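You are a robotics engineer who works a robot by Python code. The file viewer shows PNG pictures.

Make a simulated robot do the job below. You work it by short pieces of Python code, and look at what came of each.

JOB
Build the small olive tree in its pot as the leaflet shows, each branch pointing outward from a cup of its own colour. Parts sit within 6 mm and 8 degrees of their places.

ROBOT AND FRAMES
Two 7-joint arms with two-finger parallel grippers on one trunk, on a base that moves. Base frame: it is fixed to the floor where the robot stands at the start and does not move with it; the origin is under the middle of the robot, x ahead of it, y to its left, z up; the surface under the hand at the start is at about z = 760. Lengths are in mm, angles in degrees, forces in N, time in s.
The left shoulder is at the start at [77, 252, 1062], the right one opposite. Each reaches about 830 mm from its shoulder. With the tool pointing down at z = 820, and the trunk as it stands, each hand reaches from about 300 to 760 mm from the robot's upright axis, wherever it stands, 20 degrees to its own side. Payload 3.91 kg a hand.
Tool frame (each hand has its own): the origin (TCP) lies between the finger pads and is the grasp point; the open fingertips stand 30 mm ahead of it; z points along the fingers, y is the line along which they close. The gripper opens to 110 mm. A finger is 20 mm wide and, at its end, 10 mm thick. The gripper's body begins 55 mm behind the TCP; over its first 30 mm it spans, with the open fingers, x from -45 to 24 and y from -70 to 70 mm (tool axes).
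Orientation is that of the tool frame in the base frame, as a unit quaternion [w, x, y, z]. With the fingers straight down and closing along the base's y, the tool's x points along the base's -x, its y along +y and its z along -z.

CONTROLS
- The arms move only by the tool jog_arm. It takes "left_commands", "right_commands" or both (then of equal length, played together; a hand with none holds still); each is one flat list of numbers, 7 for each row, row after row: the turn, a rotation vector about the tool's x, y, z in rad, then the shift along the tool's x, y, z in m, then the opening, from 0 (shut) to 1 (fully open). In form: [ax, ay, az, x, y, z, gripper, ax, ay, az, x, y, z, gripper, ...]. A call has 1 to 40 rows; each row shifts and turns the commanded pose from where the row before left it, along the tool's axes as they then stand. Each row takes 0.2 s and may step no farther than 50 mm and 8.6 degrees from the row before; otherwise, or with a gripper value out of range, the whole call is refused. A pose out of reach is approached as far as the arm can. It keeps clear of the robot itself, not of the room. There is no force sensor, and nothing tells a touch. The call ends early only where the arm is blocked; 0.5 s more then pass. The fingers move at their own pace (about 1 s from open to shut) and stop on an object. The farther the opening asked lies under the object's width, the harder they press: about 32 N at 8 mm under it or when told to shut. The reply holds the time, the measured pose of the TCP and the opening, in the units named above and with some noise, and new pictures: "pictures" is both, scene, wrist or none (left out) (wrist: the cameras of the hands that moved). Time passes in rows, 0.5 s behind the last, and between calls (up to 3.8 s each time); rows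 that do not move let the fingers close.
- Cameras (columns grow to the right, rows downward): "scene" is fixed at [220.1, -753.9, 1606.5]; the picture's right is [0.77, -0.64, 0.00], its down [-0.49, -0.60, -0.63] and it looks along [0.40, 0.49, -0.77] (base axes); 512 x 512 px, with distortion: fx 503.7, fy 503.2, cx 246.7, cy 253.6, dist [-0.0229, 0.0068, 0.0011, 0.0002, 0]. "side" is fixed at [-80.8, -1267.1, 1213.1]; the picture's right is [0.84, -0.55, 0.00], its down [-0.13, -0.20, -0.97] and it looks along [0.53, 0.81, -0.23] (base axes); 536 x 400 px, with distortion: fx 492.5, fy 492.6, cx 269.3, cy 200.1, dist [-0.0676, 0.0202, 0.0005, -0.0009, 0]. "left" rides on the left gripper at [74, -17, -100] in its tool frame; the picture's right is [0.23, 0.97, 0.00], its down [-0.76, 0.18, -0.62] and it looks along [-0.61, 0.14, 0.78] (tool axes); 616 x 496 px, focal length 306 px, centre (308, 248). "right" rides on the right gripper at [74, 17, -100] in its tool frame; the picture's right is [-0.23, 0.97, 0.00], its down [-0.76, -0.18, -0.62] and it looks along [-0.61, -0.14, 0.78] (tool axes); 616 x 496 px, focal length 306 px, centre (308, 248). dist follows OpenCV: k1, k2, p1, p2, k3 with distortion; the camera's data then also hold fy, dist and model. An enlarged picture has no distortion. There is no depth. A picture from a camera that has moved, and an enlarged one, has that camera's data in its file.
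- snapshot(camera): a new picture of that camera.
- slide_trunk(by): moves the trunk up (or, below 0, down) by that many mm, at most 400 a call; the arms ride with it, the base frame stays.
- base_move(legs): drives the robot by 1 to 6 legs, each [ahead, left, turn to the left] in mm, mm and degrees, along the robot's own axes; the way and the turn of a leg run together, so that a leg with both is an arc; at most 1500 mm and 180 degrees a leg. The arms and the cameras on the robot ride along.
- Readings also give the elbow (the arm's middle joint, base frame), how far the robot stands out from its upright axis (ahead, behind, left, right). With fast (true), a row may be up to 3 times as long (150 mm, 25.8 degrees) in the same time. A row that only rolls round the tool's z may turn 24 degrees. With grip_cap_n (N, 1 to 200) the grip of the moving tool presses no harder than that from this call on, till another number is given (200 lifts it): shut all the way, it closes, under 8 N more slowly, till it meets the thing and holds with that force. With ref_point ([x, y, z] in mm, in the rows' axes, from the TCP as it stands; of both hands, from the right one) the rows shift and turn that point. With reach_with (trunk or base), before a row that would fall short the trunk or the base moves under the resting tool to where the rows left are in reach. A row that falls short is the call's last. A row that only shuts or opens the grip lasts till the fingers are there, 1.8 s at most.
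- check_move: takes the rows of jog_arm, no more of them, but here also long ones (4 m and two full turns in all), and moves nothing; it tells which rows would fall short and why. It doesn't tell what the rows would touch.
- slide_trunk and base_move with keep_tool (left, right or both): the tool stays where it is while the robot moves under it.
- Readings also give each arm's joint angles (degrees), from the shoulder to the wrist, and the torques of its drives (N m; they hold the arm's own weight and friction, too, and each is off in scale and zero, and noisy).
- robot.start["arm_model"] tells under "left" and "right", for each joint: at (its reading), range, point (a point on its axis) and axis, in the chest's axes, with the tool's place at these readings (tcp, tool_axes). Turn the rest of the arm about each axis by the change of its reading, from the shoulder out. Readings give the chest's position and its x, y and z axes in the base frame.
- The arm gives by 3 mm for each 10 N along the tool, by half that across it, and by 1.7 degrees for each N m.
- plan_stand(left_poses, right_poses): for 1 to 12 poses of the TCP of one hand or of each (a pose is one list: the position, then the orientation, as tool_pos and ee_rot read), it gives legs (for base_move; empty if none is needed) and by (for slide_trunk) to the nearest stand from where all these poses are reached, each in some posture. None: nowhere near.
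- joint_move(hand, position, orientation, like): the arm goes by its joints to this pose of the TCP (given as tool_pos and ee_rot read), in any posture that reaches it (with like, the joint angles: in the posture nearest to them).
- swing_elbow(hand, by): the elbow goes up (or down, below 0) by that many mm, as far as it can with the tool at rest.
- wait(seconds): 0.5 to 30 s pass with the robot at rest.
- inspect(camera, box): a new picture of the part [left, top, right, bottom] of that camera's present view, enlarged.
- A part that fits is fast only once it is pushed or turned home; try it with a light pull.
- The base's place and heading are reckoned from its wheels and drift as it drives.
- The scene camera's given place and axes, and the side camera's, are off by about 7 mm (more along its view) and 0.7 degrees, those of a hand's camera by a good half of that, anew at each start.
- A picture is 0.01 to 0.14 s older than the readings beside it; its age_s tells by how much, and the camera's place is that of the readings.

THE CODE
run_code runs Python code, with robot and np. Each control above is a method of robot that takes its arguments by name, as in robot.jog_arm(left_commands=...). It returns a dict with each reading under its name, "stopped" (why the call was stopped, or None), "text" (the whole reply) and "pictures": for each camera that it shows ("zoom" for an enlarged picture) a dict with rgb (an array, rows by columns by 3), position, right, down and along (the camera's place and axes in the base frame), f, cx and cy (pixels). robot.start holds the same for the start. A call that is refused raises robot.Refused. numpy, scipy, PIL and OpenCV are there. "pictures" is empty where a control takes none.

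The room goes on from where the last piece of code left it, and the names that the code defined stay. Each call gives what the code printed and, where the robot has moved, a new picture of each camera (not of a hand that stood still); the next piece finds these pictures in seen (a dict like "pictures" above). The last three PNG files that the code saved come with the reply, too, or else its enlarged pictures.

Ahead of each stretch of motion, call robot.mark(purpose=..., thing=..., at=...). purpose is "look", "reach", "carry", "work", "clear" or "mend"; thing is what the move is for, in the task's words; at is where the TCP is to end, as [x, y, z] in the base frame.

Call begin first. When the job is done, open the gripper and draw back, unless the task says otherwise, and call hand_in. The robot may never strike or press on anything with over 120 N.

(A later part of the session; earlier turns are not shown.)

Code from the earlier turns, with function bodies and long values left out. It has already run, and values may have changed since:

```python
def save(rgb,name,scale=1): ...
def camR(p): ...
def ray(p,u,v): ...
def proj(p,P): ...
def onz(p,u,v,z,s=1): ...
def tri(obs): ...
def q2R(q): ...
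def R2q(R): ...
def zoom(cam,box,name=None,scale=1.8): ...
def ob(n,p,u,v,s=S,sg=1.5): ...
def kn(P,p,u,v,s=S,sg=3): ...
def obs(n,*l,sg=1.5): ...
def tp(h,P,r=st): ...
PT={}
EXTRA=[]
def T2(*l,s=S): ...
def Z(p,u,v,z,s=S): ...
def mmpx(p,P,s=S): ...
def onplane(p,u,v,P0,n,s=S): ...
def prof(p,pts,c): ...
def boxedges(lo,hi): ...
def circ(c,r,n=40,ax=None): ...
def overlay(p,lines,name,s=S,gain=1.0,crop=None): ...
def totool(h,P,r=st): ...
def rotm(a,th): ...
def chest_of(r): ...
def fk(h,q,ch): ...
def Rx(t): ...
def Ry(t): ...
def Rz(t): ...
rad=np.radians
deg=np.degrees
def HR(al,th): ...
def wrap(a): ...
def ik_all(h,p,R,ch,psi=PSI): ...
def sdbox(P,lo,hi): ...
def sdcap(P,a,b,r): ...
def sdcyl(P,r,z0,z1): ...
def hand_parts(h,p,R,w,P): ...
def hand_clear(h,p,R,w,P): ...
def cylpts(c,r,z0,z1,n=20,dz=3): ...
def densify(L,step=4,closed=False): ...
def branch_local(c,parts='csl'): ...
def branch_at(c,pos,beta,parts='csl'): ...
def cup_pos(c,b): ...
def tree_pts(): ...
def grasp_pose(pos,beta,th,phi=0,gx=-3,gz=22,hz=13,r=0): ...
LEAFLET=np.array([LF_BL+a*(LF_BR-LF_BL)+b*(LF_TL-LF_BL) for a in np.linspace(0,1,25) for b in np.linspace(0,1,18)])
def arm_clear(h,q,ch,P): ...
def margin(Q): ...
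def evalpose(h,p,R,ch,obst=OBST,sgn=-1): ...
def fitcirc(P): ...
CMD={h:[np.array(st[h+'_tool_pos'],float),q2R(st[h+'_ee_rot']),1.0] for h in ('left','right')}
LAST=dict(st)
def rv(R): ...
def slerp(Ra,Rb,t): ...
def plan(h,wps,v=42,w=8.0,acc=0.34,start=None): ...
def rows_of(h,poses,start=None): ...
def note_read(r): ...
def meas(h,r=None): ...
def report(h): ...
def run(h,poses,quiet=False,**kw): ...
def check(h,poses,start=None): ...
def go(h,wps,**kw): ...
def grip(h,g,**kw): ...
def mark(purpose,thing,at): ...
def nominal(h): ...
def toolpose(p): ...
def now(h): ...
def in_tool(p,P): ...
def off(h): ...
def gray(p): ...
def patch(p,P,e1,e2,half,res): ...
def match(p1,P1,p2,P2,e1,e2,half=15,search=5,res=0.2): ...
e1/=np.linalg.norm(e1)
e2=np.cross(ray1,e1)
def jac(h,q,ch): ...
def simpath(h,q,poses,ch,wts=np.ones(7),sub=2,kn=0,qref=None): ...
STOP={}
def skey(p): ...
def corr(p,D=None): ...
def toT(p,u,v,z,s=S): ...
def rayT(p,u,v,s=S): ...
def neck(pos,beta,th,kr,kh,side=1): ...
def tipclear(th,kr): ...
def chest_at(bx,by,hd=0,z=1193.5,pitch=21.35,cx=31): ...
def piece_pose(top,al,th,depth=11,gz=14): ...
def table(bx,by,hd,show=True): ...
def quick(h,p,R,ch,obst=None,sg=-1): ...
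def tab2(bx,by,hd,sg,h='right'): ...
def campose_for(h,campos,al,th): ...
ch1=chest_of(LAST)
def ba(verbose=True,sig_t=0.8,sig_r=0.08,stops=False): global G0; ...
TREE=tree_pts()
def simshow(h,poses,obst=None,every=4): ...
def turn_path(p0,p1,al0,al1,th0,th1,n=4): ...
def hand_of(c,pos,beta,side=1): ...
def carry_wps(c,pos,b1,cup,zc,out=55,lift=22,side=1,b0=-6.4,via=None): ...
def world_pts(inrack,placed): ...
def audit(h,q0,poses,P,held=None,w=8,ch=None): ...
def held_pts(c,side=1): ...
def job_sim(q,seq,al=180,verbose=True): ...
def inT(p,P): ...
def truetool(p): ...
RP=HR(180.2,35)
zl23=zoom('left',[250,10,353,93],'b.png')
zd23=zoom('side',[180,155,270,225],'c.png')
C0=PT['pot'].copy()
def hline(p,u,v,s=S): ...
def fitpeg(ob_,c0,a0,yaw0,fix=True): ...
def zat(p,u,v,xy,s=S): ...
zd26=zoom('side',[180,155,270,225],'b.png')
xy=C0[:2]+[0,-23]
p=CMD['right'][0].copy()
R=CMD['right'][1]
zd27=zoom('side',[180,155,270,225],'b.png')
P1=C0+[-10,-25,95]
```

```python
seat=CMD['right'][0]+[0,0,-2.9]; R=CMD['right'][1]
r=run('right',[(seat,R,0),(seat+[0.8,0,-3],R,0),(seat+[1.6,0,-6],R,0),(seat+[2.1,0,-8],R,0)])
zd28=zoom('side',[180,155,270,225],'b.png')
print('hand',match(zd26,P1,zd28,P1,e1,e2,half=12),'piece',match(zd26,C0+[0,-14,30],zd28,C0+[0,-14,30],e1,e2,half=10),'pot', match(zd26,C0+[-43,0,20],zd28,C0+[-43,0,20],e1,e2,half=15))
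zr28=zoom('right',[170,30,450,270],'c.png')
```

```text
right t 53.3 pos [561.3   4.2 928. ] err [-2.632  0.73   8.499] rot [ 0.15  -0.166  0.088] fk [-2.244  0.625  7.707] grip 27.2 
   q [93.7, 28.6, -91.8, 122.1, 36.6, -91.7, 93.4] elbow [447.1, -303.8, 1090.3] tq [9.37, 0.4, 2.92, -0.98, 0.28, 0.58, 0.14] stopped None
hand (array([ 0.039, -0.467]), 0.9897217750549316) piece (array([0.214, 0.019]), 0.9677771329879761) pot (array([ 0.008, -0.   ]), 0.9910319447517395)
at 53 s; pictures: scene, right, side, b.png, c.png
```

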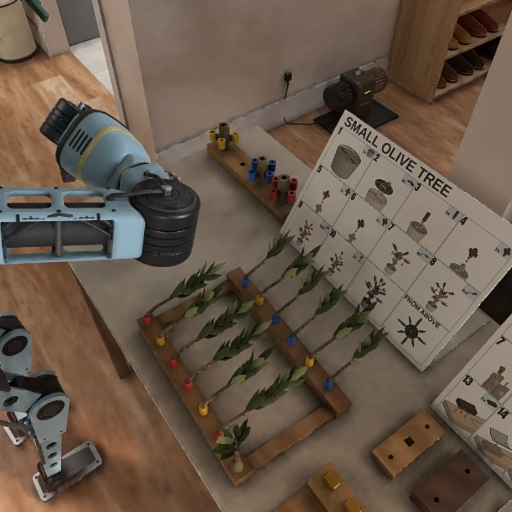

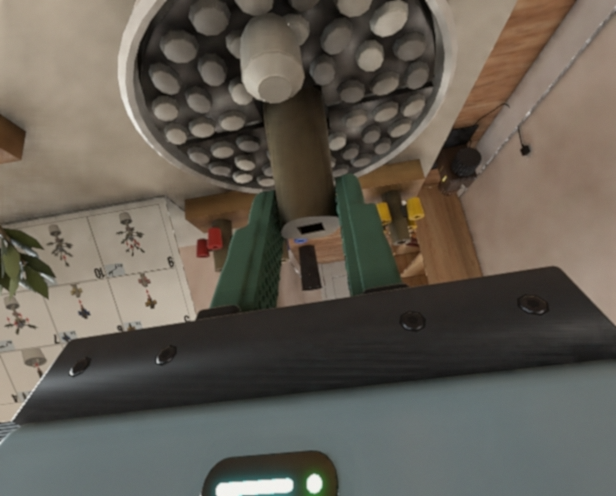

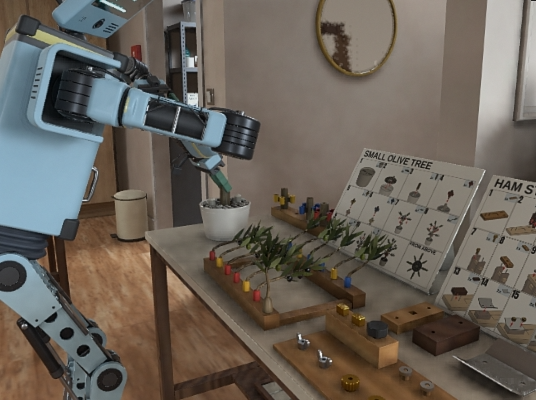

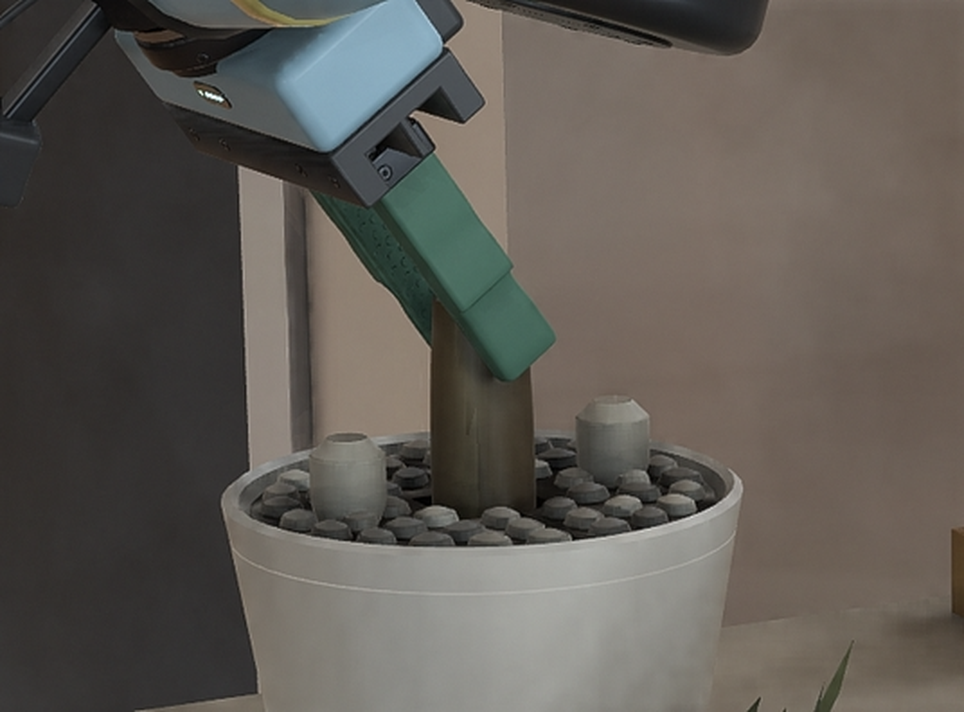

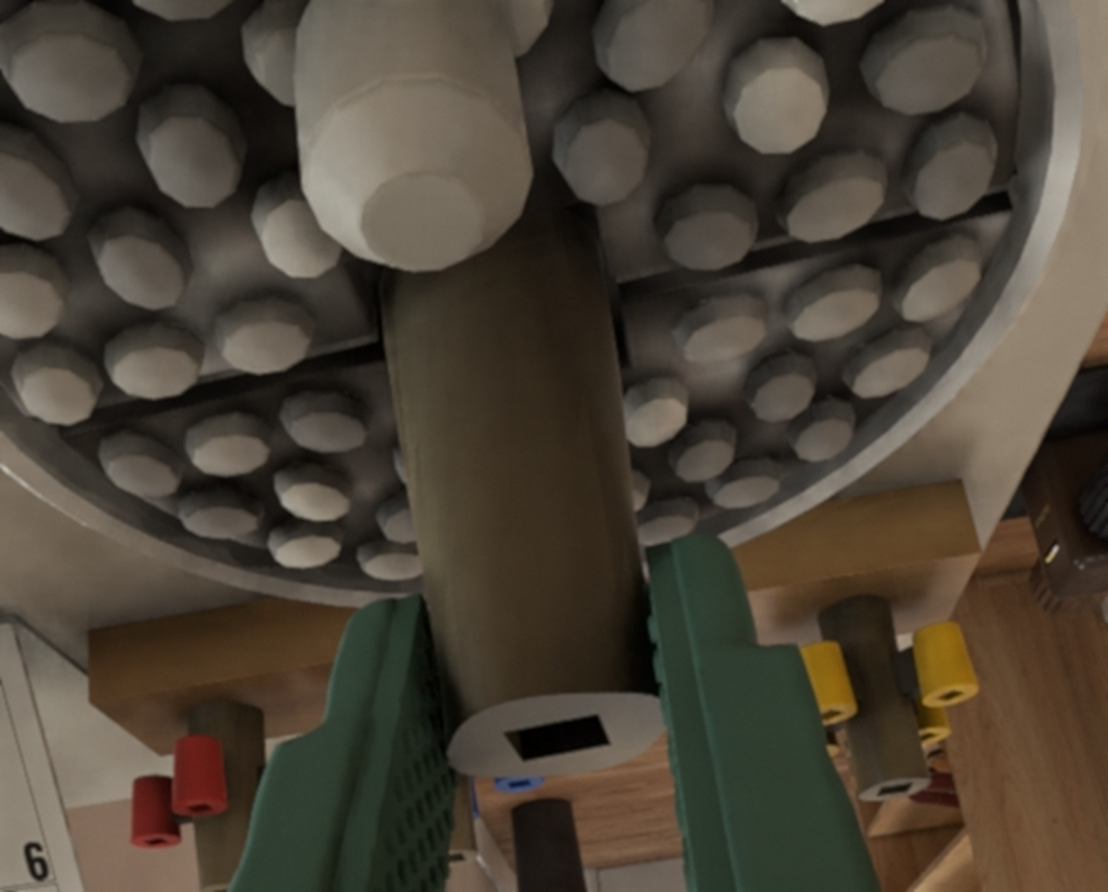

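```python
r=run('right',[(seat+[0.6,0,-2],R,0),(seat+[0,0,2.2],R,0)])
zd29=zoom('side',[180,155,270,225])
print('hand',match(zd26,P1,zd29,P1,e1,e2,half=12),'piece',match(zd26,C0+[0,-14,38],zd29,C0+[0,-14,38],e1,e2,half=10),'pot', match(zd26,C0+[-43,0,20],zd29,C0+[-43,0,20],e1,e2,half=15))
```

```text
right t 54.1 pos [561.9   3.3 930.2] err [ 0.068 -0.17   0.499] rot [-0.178  0.087 -0.016] fk [-0.105 -0.577  1.514] grip 27.0 
   q [93.9, 28.5, -91.4, 122.4, 37.1, -92.4, 93.3] elbow [444.7, -306.3, 1095.2] tq [15.88, 0.46, 8.06, 1.81, -0.72, 0.1, 0.11] stopped None
hand (array([ 0.169, -2.564]), 0.9928683638572693) piece (array([ 0.294, -1.887]), 0.94795161485672) pot (array([ 0.003, -0.004]), 0.9989399909973145)
at 54 s; pictures: scene, side, 157_zoom.png
```

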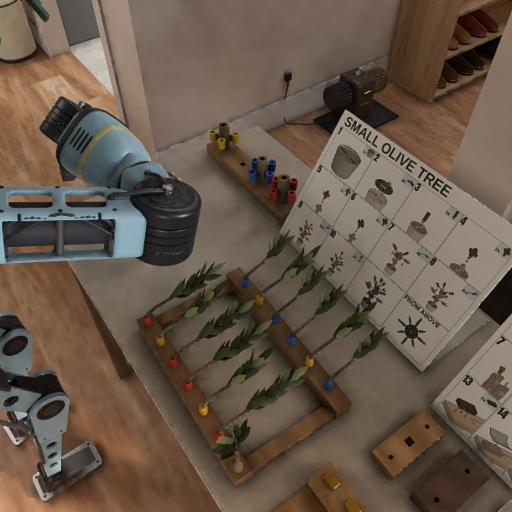

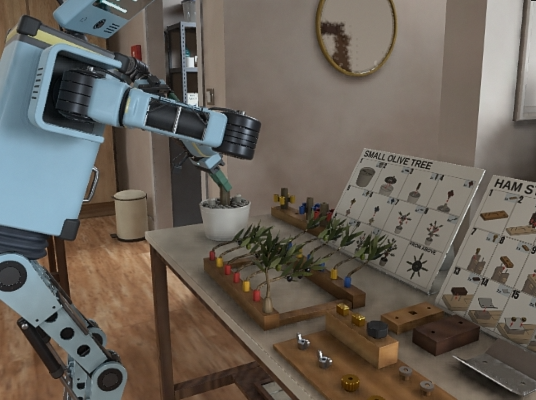

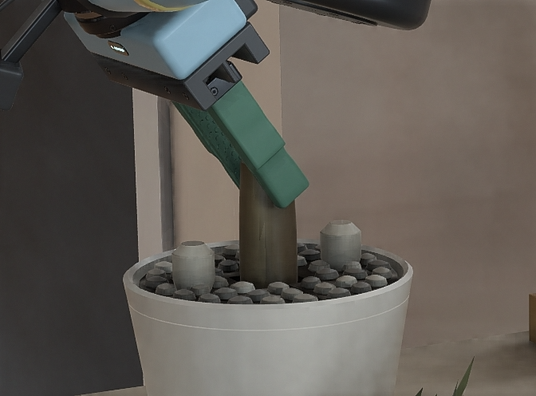

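```python
r=run('right',[(seat+[0,0,-0.8],R,0)],quiet=True)
mark('clear','plain trunk piece',seat+[-20,0,50])
r=run('right',[(seat+[0,0,-0.8],R,0.42)],quiet=True)
pR_,RR_=piece_pose(PT['topR'],175.8,35,8.7,22)
mark('reach','red trunk piece',pR_)
ps=plan('right',[dict(p=seat+[-14,0,60],b=35,g=0.45),dict(p=pR_-125*RR_[:,2],R=RR_,b=70),dict(p=pR_-38*RR_[:,2],g=0.42)])
t=check('right',ps)
if 'every row' in t: r=run('right',ps)
zr30=zoom('right',[170,30,450,270],'a.png'); zl30=zoom('left',[245,40,348,123],'b.png'); zd30=zoom('side',[180,155,270,225],'c.png')
```

```text
every row is in reach
right t 58.0 pos [ 791.1 -150.9  899.4] err [ 0.278 -0.095  0.026] rot [-0.142 -0.052  0.07 ] fk [-0.072 -0.723  1.638] grip 47.1 
   q [94.9, 32.7, -85.9, 75.0, 48.7, -59.7, 56.9] elbow [439.3, -324.1, 1105.0] tq [19.78, 1.83, 8.38, 0.94, -0.47, 0.47, 0.15] stopped None
at 58 s; pictures: scene, right, side, a.png, b.png, c.png
```

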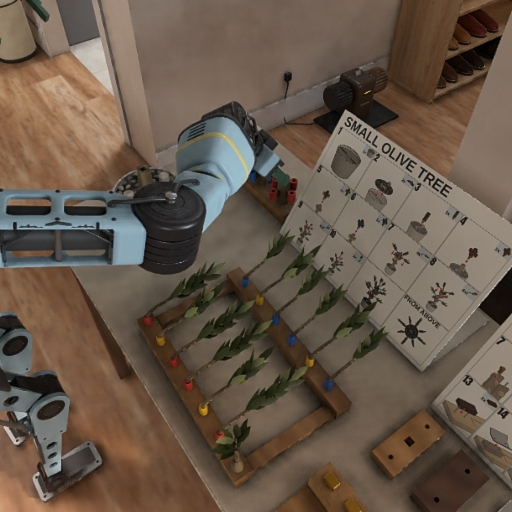

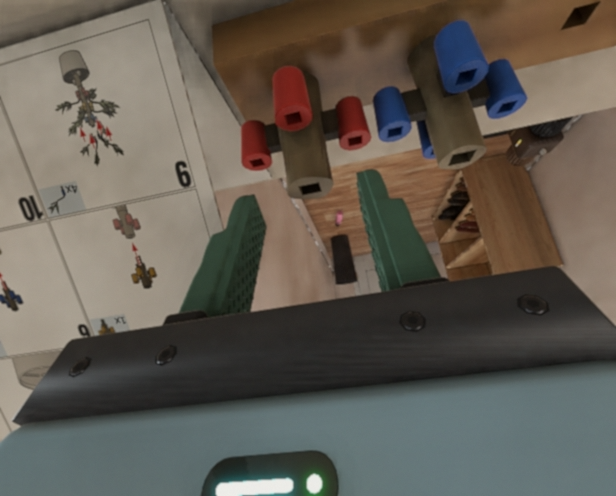

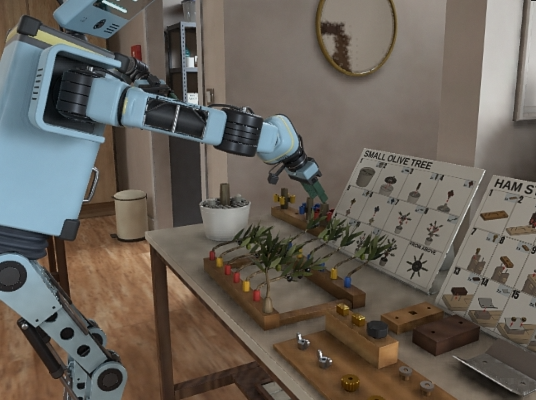

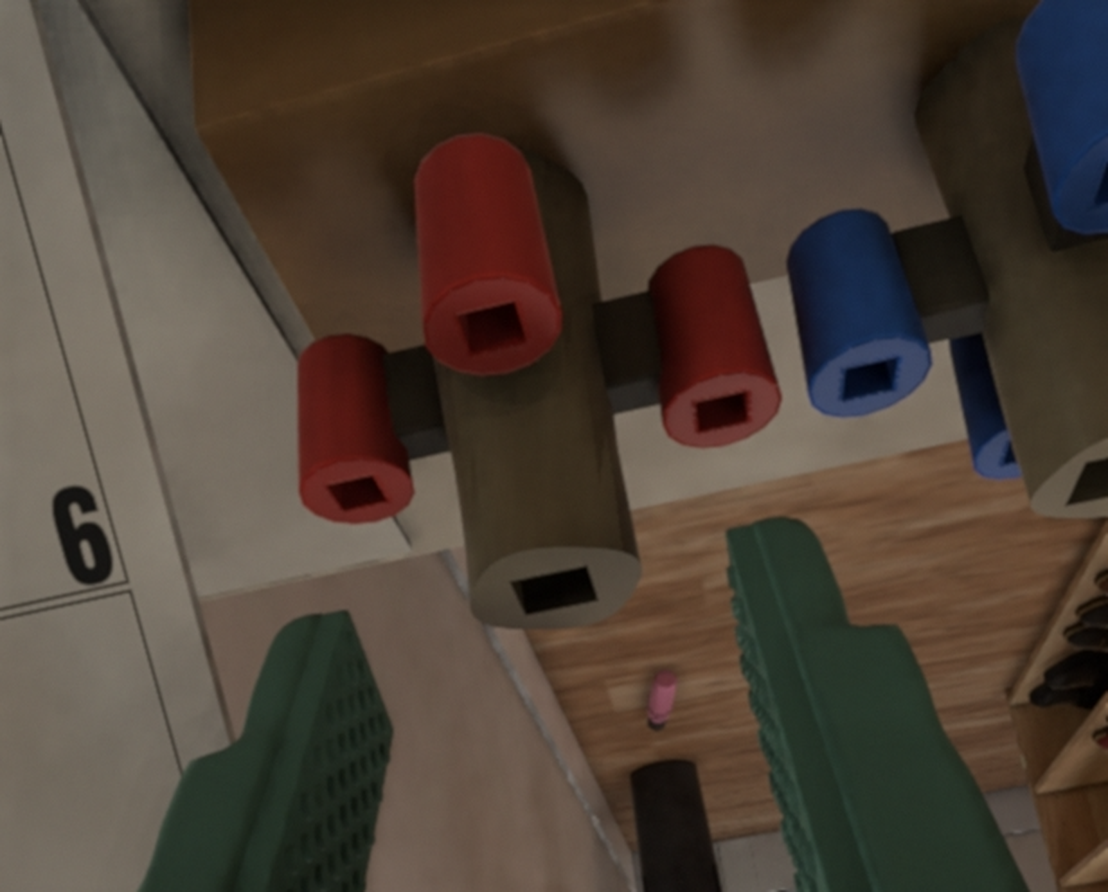

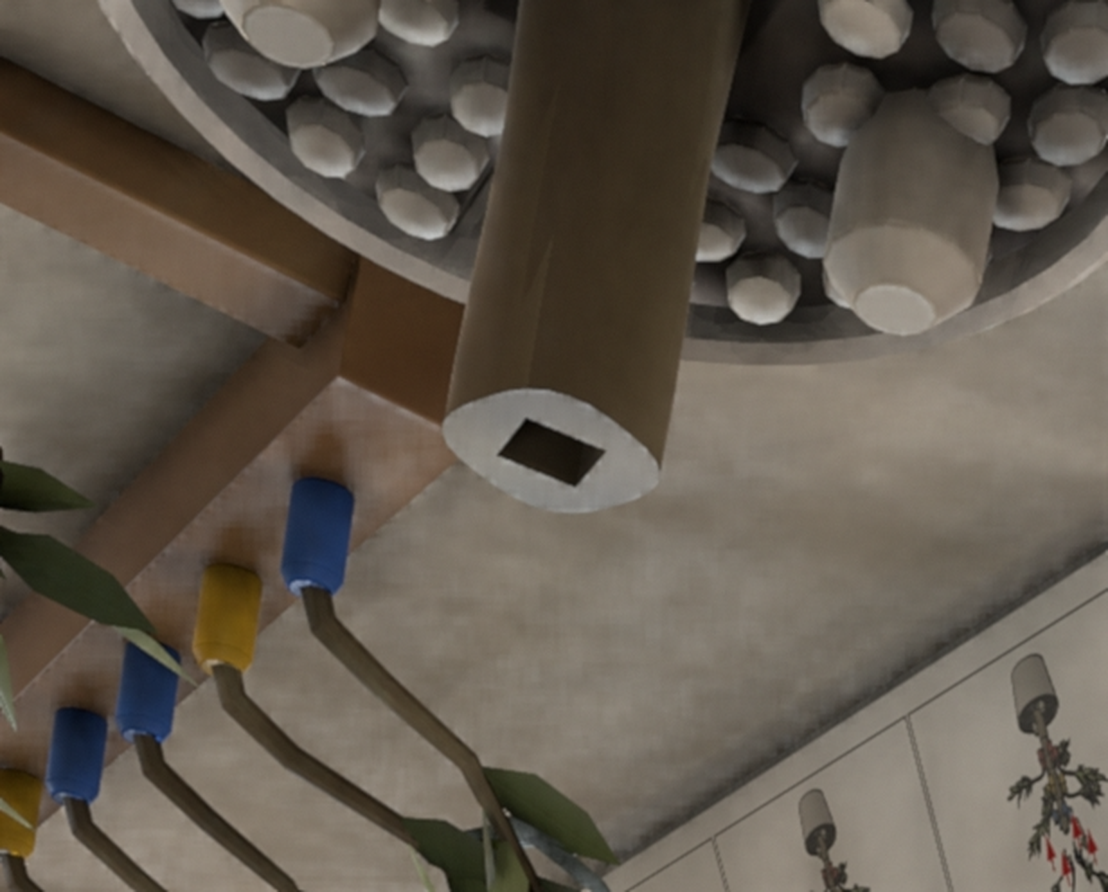

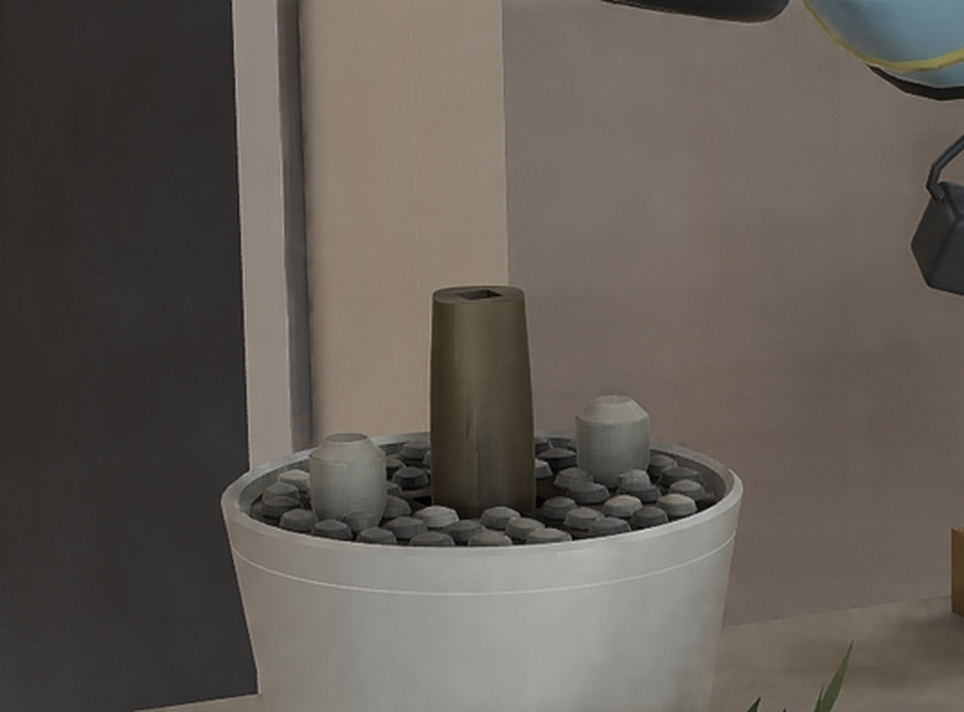

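```python
obs('topR',(zr30,554,591)); obs('cR180',(zr30,491,327)); obs('cR270',(zr30,357,493)); obs('cR90',(zr30,721,412)); obs('cB270',(zr30,869,380))
obs('tT',(zl30,551,452),(zd30,478,295)); obs('kFar',(zl30,895,309),sg=2); obs('kNear',(zl30,287,35),sg=2); obs('f0',(zl30,317,536),sg=2); obs('k6',(zl30,339,377))
EXTRA[:]=[lambda P:(P['tT']-P['pot']-[0,0,70])/[0.5,0.5,0.4]]
sd=ba(verbose=False); print('pot',PT['pot'],'tT',PT['tT'],skey(zl30),skey(zl23),STOP[skey(zl30)].round(2))
k=inT(zr30,PT['topR']); print('true-cmd',truetool(zr30)[0]-CMD['right'][0],'top in tool',k)
P=np.array([Z(zl30,u,v,PT['tT'][2]) for u,v in [(527,418),(605,450),(575,487),(498,455)]]); d=np.roll(P,-1,0)-P; print(np.linalg.norm(d,axis=1),deg(np.arctan2(d[:,1],d[:,0])))
p,R=CMD['right'][0].copy(),CMD['right'][1]
ps=plan('right',[dict(p=p+R@(k-[-5.0,0,15.3]),g=0.35)],v=25)
r=run('right',ps+[(ps[-1][0],ps[-1][1],0)])
zr31=zoom('right',[170,30,450,270],'a.png')
```

```text
pot [573.673   3.55  849.651] tT [573.875   3.648 919.3  ] ('left', np.float64(457.0), np.float64(427.0), np.float64(1151.0)) ('left', np.float64(457.0), np.float64(427.0), np.float64(1149.0)) [ 0.06 -0.01  0.05  0.55  0.36 -0.6 ]
true-cmd [ 0.048  0.427 -0.02 ] top in tool [-5.227 -0.486 53.033]
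[11.04  11.286 11.197 11.08 ] [   1.098  -88.861 -179.964   90.339]
right t 59.8 pos [ 811.4 -152.8  868.8] err [-1.156  0.089  0.205] rot [-0.138  0.058  0.069] fk [-1.086 -0.013  1.218] grip 24.8 
   q [92.6, 28.1, -85.7, 64.7, 49.1, -54.7, 52.9] elbow [445.7, -305.4, 1088.9] tq [20.6, 1.65, 7.52, 0.89, -0.35, 0.48, 0.13] stopped None
at 60 s; pictures: scene, right, side, a.png
```

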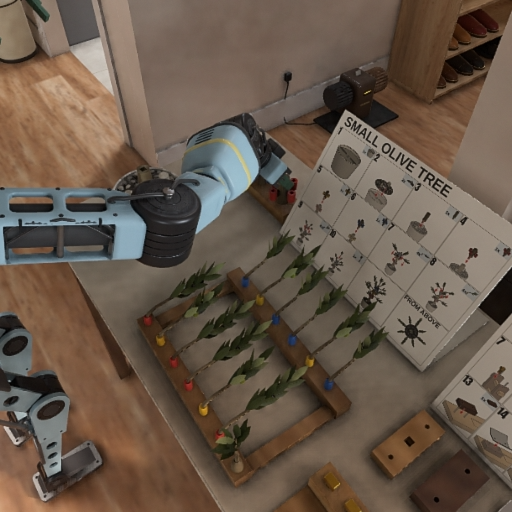

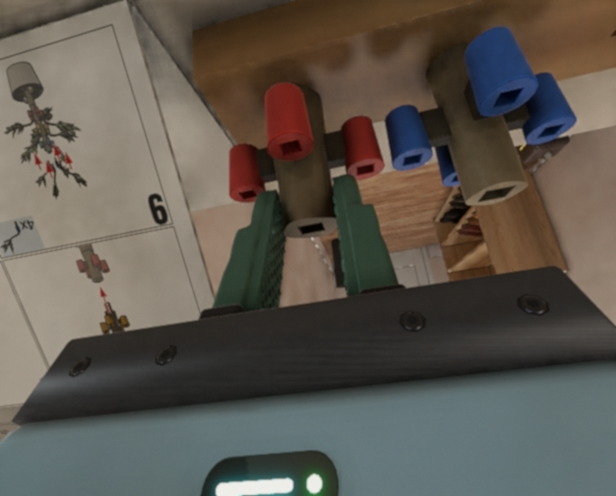

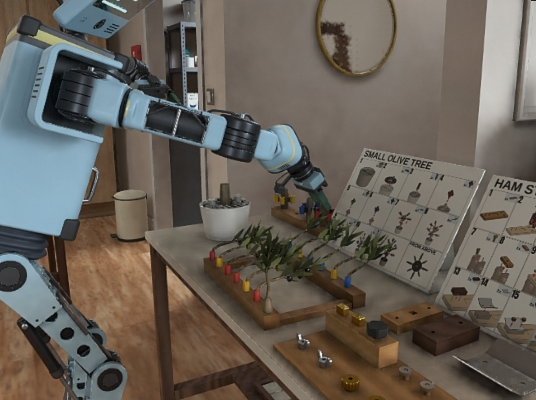

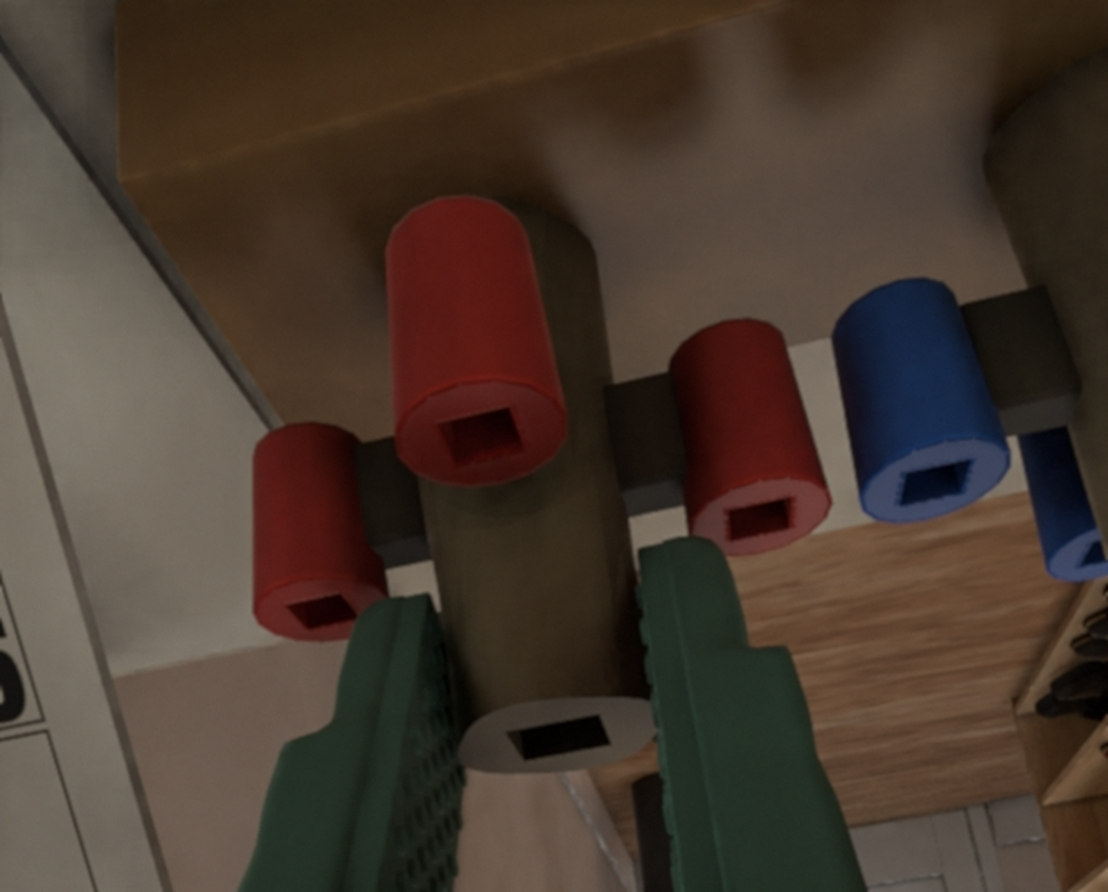

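```python
print(seat)
seatR=seat+[0.1,0.1,69.7]
p=CMD['right'][0].copy()
mark('carry','red trunk piece',seatR)
ps=plan('right',[dict(p=p+[0,0,30],b=0,v=22),dict(p=p+[0,0,130],b=70),dict(p=seatR+[0,0,85],R=RP,b=45),dict(p=seatR+[0,0,28.5])])
t=check('right',ps)
if 'every row' in t: r=run('right',ps)
zr32=zoom('right',[225,20,355,125],'a.png'); zl32=zoom('left',[245,50,348,133],'b.png'); zd32=zoom('side',[180,140,270,210],'c.png')
```

```text
[561.832   3.47  927.501]
every row is in reach
right t 63.3 pos [ 562.6    4.3 1025.7] err [ 0.668  0.73  -0.001] rot [ 0.075 -0.275 -0.056] fk [-0.066 -0.236  1.067] grip 24.8 
   q [105.9, 28.4, -85.7, 125.7, 51.8, -97.3, 93.3] elbow [462.8, -305.3, 1160.6] tq [15.55, 0.26, 8.14, -0.06, -0.6, 0.23, 0.04] stopped None
at 63 s; pictures: scene, right, side, a.png, b.png, c.png
```

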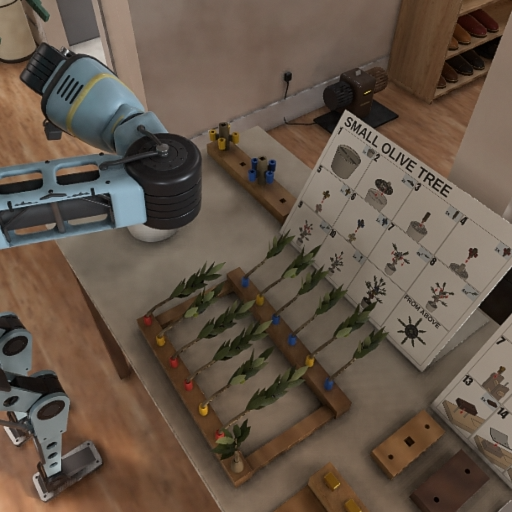

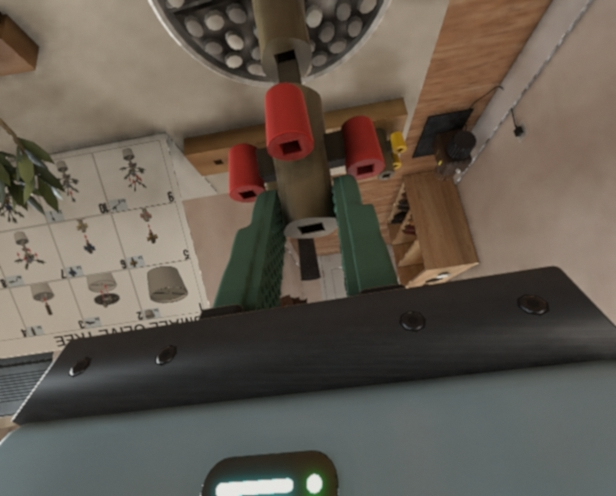

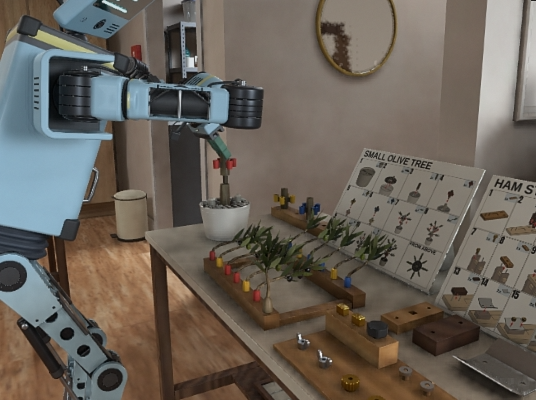

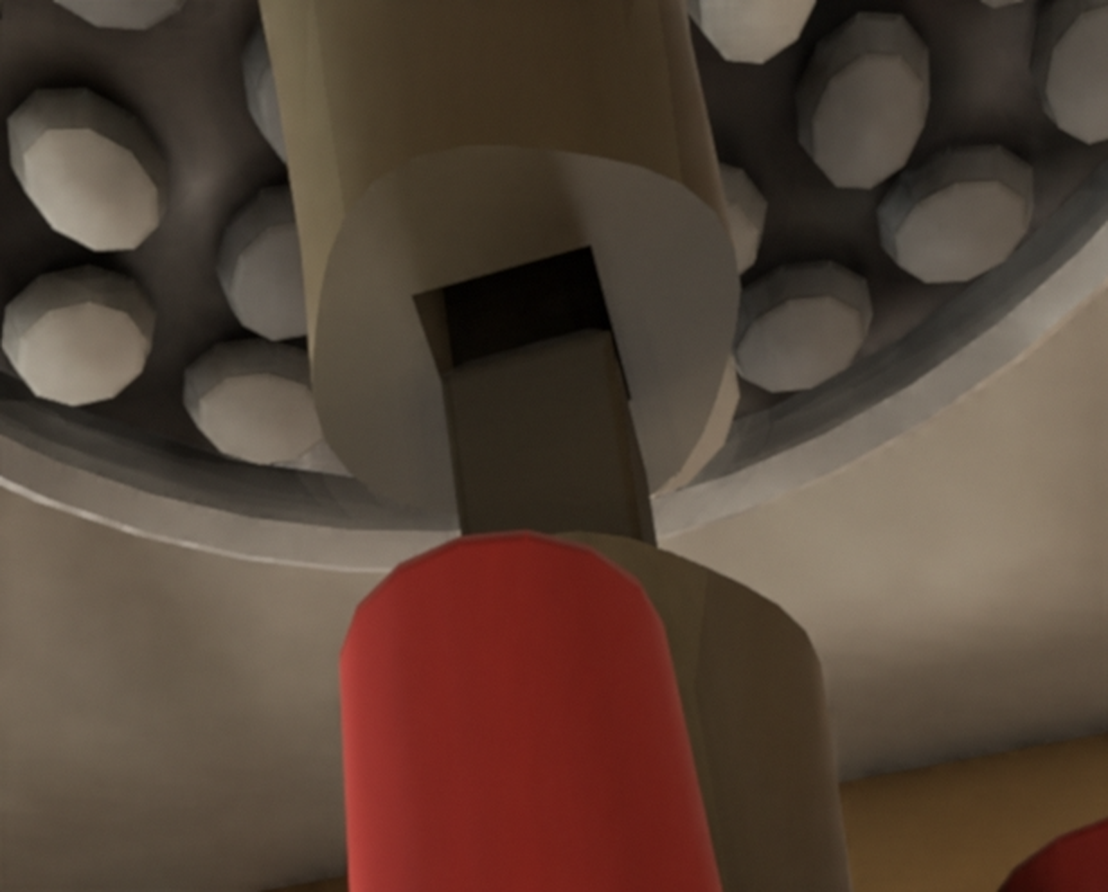

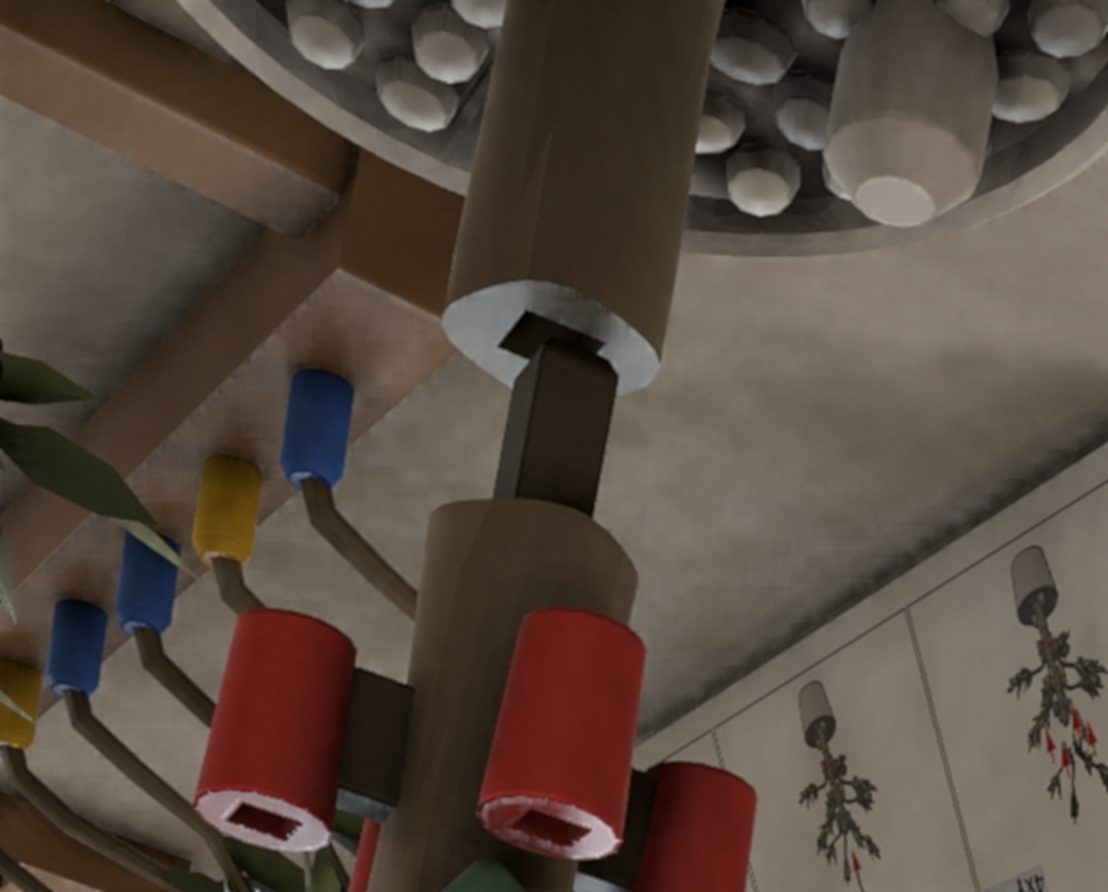

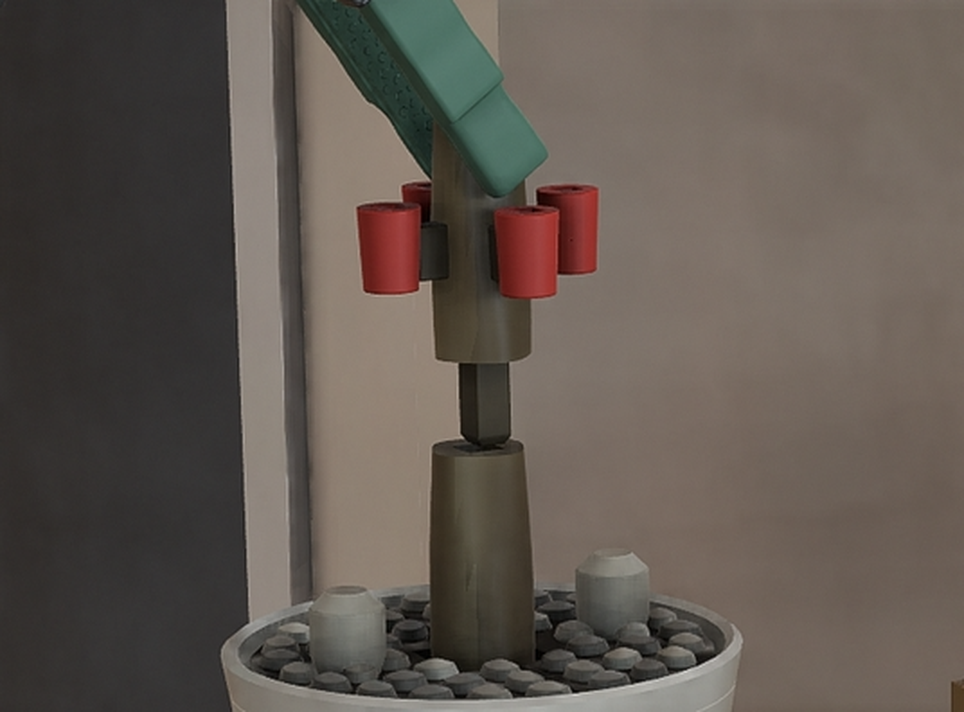

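```python
def lat(p,pts,c,a,yaw):
    R2=Rz(rad(yaw))[:2,:2]; rs=[];ns=[]
    for u,v,k in pts:
        n,d=hline(p,u,v); rs.append(d-n@(c[:2]+R2@np.array(k)*a)); ns.append(n)
    return np.mean(ns,0),np.array(rs)
def rel(views,c,ah,ap,yaw=0):
    A=[];b=[]
    for p,hp,pp,w in views:
        n,rh=lat(p,hp,c,ah,yaw); n2,rp=lat(p,pp,c,ap,yaw); A.append(n*w); b.append((rp.mean()-rh.mean())*w); print(p['cam'],'n',n.round(2),'hole',rh.round(2),'peg',rp.round(2))
    d=np.linalg.lstsq(np.array(A),np.array(b),rcond=None)[0]; print('peg - hole',d.round(2),'res',(np.array(A)@d-b).round(2)); return d
d=rel([(zr32,[(413,295,(-1,-1)),(590,246,(-1,1)),(631,400,(1,1))],[(443,382,(-1,-1)),(612,335,(-1,1)),(657,540,(1,1))],1),
       (zl32,[(527,310,(-1,1)),(604,343,(1,1)),(499,346,(-1,-1))],[(542,352,(-1,1)),(618,378,(1,1)),(514,385,(-1,-1))],1),
       (zd32,[(478,449,(0,0))],[(461,430,(-1,1)),(510,430,(1,-1))],0.6)],PT['tT'],5.6,5.25)
print('gap',zat(zd32,484,363,PT['tT'][:2]+[-6,-12])-zat(zd32,478,449,PT['tT'][:2]))
```

```text
right n [0.11 0.99] hole [0.44 0.41 0.53] peg [1.16 1.21 1.15]
left n [0.96 0.27] hole [-1.   -1.21 -0.81] peg [1.62 1.84 1.63]
side n [-0.89  0.46] hole [-0.38] peg [-2.69 -2.72]
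peg - hole [2.73 0.39] res [-0.02  0.03  0.04]
gap 27.820897235817938
at 63 s; pictures: none, as the robot has not moved
```

```python
def fkerr(h):
    return fk(h,LAST[h+'_joint angles'],chest_of(LAST))[0]-CMD[h][0]
def zerr(h): return 0.75*fkerr(h)[2]+0.25*(meas(h)[0]-CMD[h][0])[2]
def insert(h,d,gap,peg,first=5.5,extra=1.5,lim=2.0):
    p=CMD[h][0].copy(); R,g=CMD[h][1],CMD[h][2]; z0=zerr(h); dd=np.array([-d[0],-d[1],0]); tip=gap-peg
    zs=[-min(0.5,max(tip-2,0)),-max(tip-1,0.5),-(tip+first/2),-(tip+first)]
    run(h,[(p+dd+[0,0,z],R,g) for z in zs]); dz=zerr(h)-z0; print('lag',round(dz,2))
    if dz>lim: print('NOT FREE'); return False
    go(h,[dict(p=p+dd+[0,0,-gap-extra])],v=9); print('lag at seat',round(zerr(h)-z0,2)); return True
insert('right',d,27.8,24)
zd33=zoom('side',[180,140,270,210],'c.png'); zl33=zoom('left',[245,50,348,133],'b.png')
```

```text
right t 64.5 pos [ 558.7    3.9 1016.1] err [-0.506  0.719 -0.301] rot [ 0.075 -0.275 -0.056] fk [-0.378  0.346  0.755] grip 24.8 
   q [104.8, 28.4, -86.5, 126.2, 50.3, -97.2, 94.0] elbow [459.2, -304.2, 1152.8] tq [15.71, 0.0, 8.3, 0.52, -0.58, 0.16, 0.08] stopped None
lag -0.31
right t 65.9 pos [557.9   2.7 997.9] err [-1.306 -0.481  1.499] rot [ 0.075 -0.384 -0.056] fk [-0.593 -0.548  3.641] grip 24.8 
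   q [102.9, 28.6, -88.0, 126.0, 47.5, -96.2, 94.3] elbow [457.1, -307.4, 1142.5] tq [13.8, -0.14, 6.37, 0.13, -0.22, 0.21, 0.16] stopped None
lag at seat 2.31
at 66 s; pictures: scene, right, side, c.png, b.png
```

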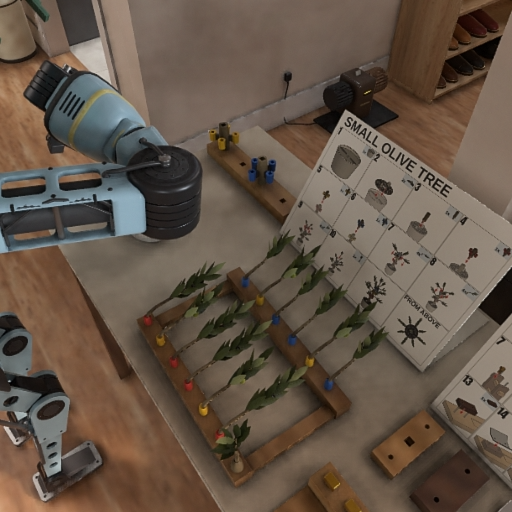

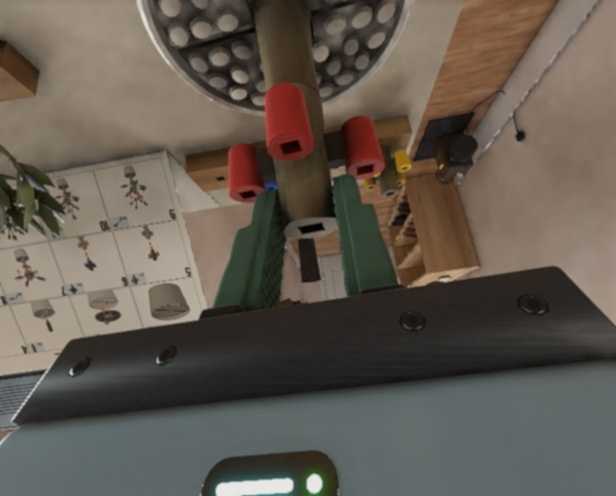

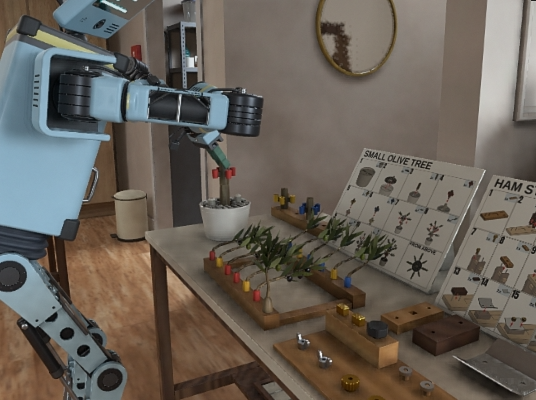

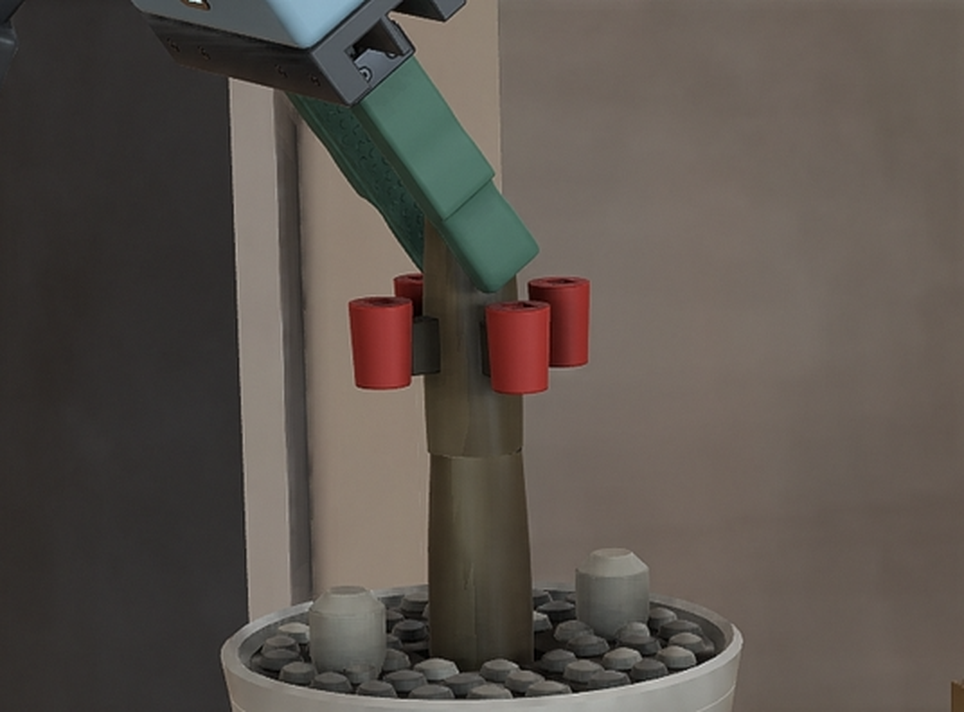

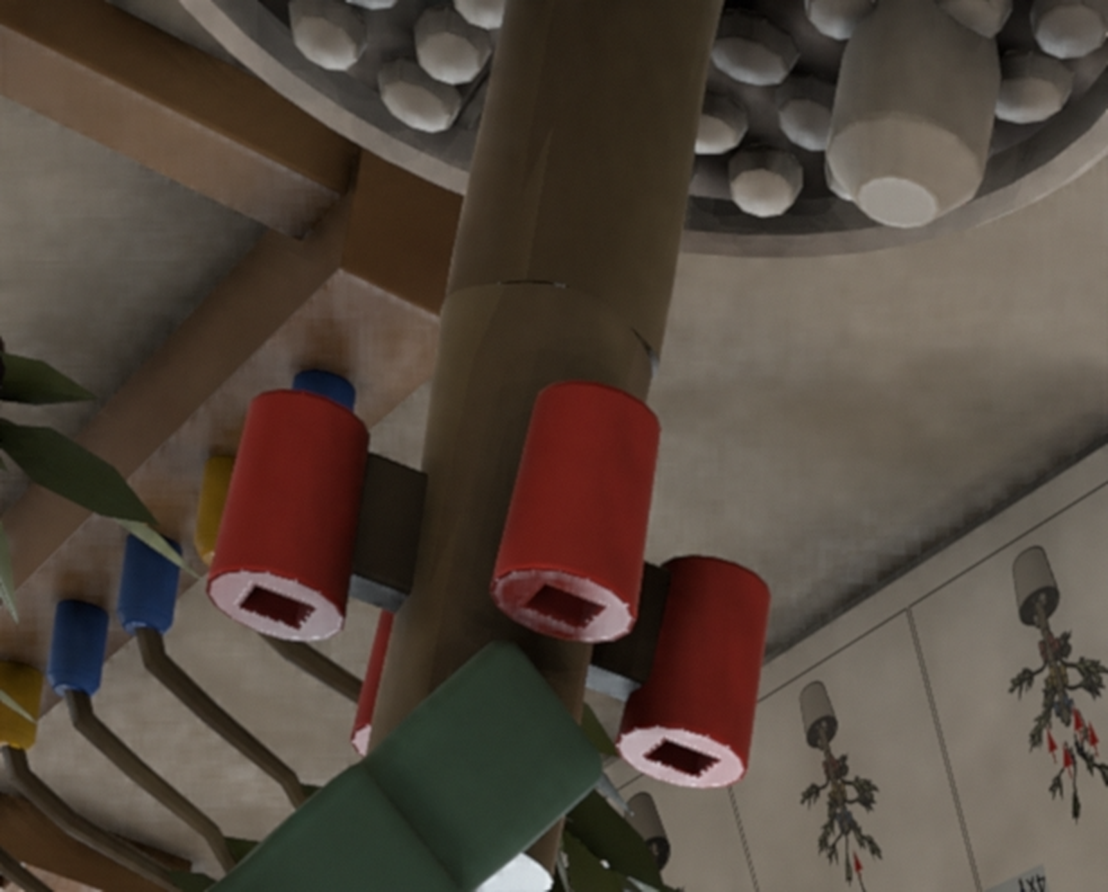

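```python
def both(psL,psR,**kw):
    n=max(len(psL),len(psR)); L=list(psL)+[psL[-1]]*(n-len(psL)); Rr_=list(psR)+[psR[-1]]*(n-len(psR))
    for i in range(0,n,40):
        r=robot.jog_arm(left_commands=rows_of('left',L[i:i+40]),right_commands=rows_of('right',Rr_[i:i+40]),**kw)
        CMD['left']=list(L[i:i+40][-1]); CMD['right']=list(Rr_[i:i+40][-1]); note_read(r)
        if r['stopped']: print('STOPPED',r['text']); raise RuntimeError('stopped')
    report('left'); report('right'); return r
seatR=CMD['right'][0]+[0,0,1.8]
pB_,RB_=piece_pose(PT['topB'],175.8,35,8.7,22)
waitR=pB_-150*RB_[:,2]+[0,-80,0]
s0=(seatR,CMD['right'][1],0.38)
psR=plan('right',[dict(p=seatR+[-14,0,55],b=30,g=0.42),dict(p=seatR+[40,-110,70],b=60),dict(p=waitR,R=RB_)],start=s0)
pY_,RY_=piece_pose(PT['topY'],175.8,42,8.7,22)
psL=plan('left',[dict(p=pY_-135*RY_[:,2]+[0,45,15],R=RY_,g=0.5,b=80),dict(p=pY_-38*RY_[:,2],g=0.42)])
TREE2=TREE[TREE[:,2]<990]
P2=np.r_[TREE2[::4],cylpts(C0,76,800,882,24,20),LEAFLET]
for h,ps in (('right',psR),('left',psL)):
    Q,e,cl=audit(h,LAST[h+'_joint angles'],ps,P2); print(h,len(ps),e.max(0).round(1),cl[2:].min(0).round(0),Q[-1].round(0),fk(h,Q[-1],ch1)[2][[3,5]].round(0).tolist())
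check('right',psR); check('left',psL)
RPY=HR(180.2,42); seatY=C0+[0,0,209.3]-RPY@np.array([-8.7*np.sin(rad(42)),0,22-8.7*np.cos(rad(42))])
nxt=plan('left',[dict(p=pY_),dict(p=pY_+[0,0,30],b=0),dict(p=pY_+[-10,0,200],b=90),dict(p=seatY+[0,0,85],R=RPY,b=45),dict(p=seatY+[0,0,28])],start=psL[-1])
Q,e,cl=audit('left',Q[-1],nxt,P2); print(e.max(0).round(1),cl.min(0).round(0),Q[-1].round(0),fk('left',Q[-1],ch1)[2][[3,5]].round(0).tolist())
```

```text
right 11 [0. 0.] [ 32. 130.  99.] [102.  42. -84.  96.  52. -73.  63.] [[421.0, -371.0, 1146.0], [624.0, -139.0, 1147.0]]
left 15 [0. 0.] [47. 48. 99.] [ 82.   1. -63.  57.  21. -64.  50.] [[452.0, 310.0, 1037.0], [676.0, 98.0, 1036.0]]
every row is in reach
every row is in reach
[0. 0.] [46. 48. 99.] [ 105.   -1.  -76.  106.   44. -112.   92.] [[485.0, 297.0, 1157.0], [432.0, 3.0, 1236.0]]
at 66 s; pictures: scene, side
```

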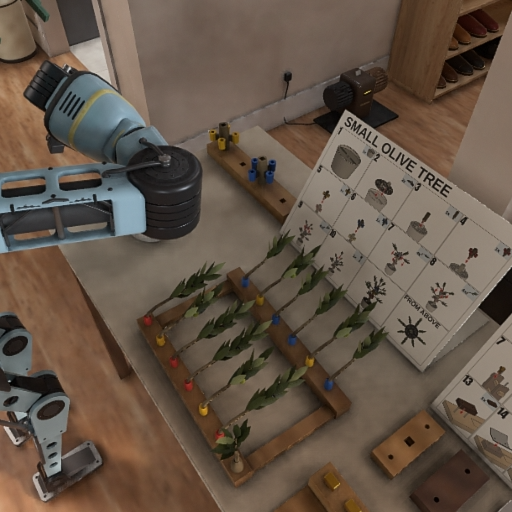

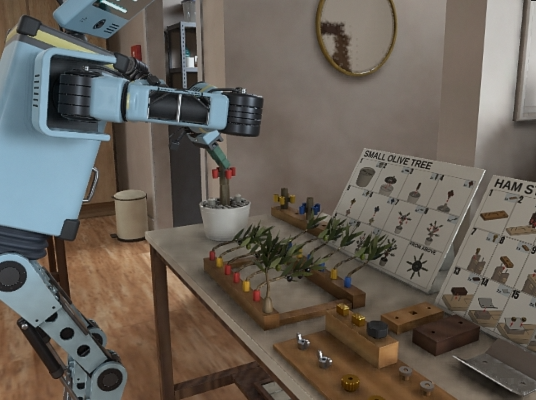

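```python
mark('clear','red trunk piece',waitR)
r=run('right',[(seatR+[0,0,-0.7],s0[1],0),(seatR+[0,0,-0.7],s0[1],0.38)],quiet=True)
mark('reach','yellow trunk piece',pY_)
r=both([tuple(CMD['left'])]*3+psL,psR)
zl34=zoom('left',[170,30,450,270],'a.png'); zs34=zoom('scene',[90,100,180,190],'b.png'); zd34=zoom('side',[180,140,270,210],'c.png')
```

```text
left t 70.7 pos [803.9  88.7 896.2] err [1.155 0.545 1.146] rot [ 0.241 -0.1    0.366] fk [-0.362 -0.759  1.576] grip 46.6 
   q [81.9, 0.5, -62.5, 56.8, 19.9, -64.2, 49.7] elbow [450.3, 307.4, 1036.3] tq [13.61, -2.77, 3.69, 6.75, -0.55, 0.81, -0.23] stopped None
right t 70.7 pos [ 732.9 -145.8  991.8] err [0.295 0.868 0.465] rot [-0.213  0.06  -0.075] fk [-0.383  0.242  1.498] grip 45.9 
   q [102.0, 41.4, -83.8, 96.3, 52.1, -73.5, 63.2] elbow [420.6, -367.9, 1146.1] tq [18.22, 1.1, 9.07, 0.28, -0.47, 0.47, 0.08] stopped None
at 71 s; pictures: scene, right, left, side, a.png, b.png, c.png
```

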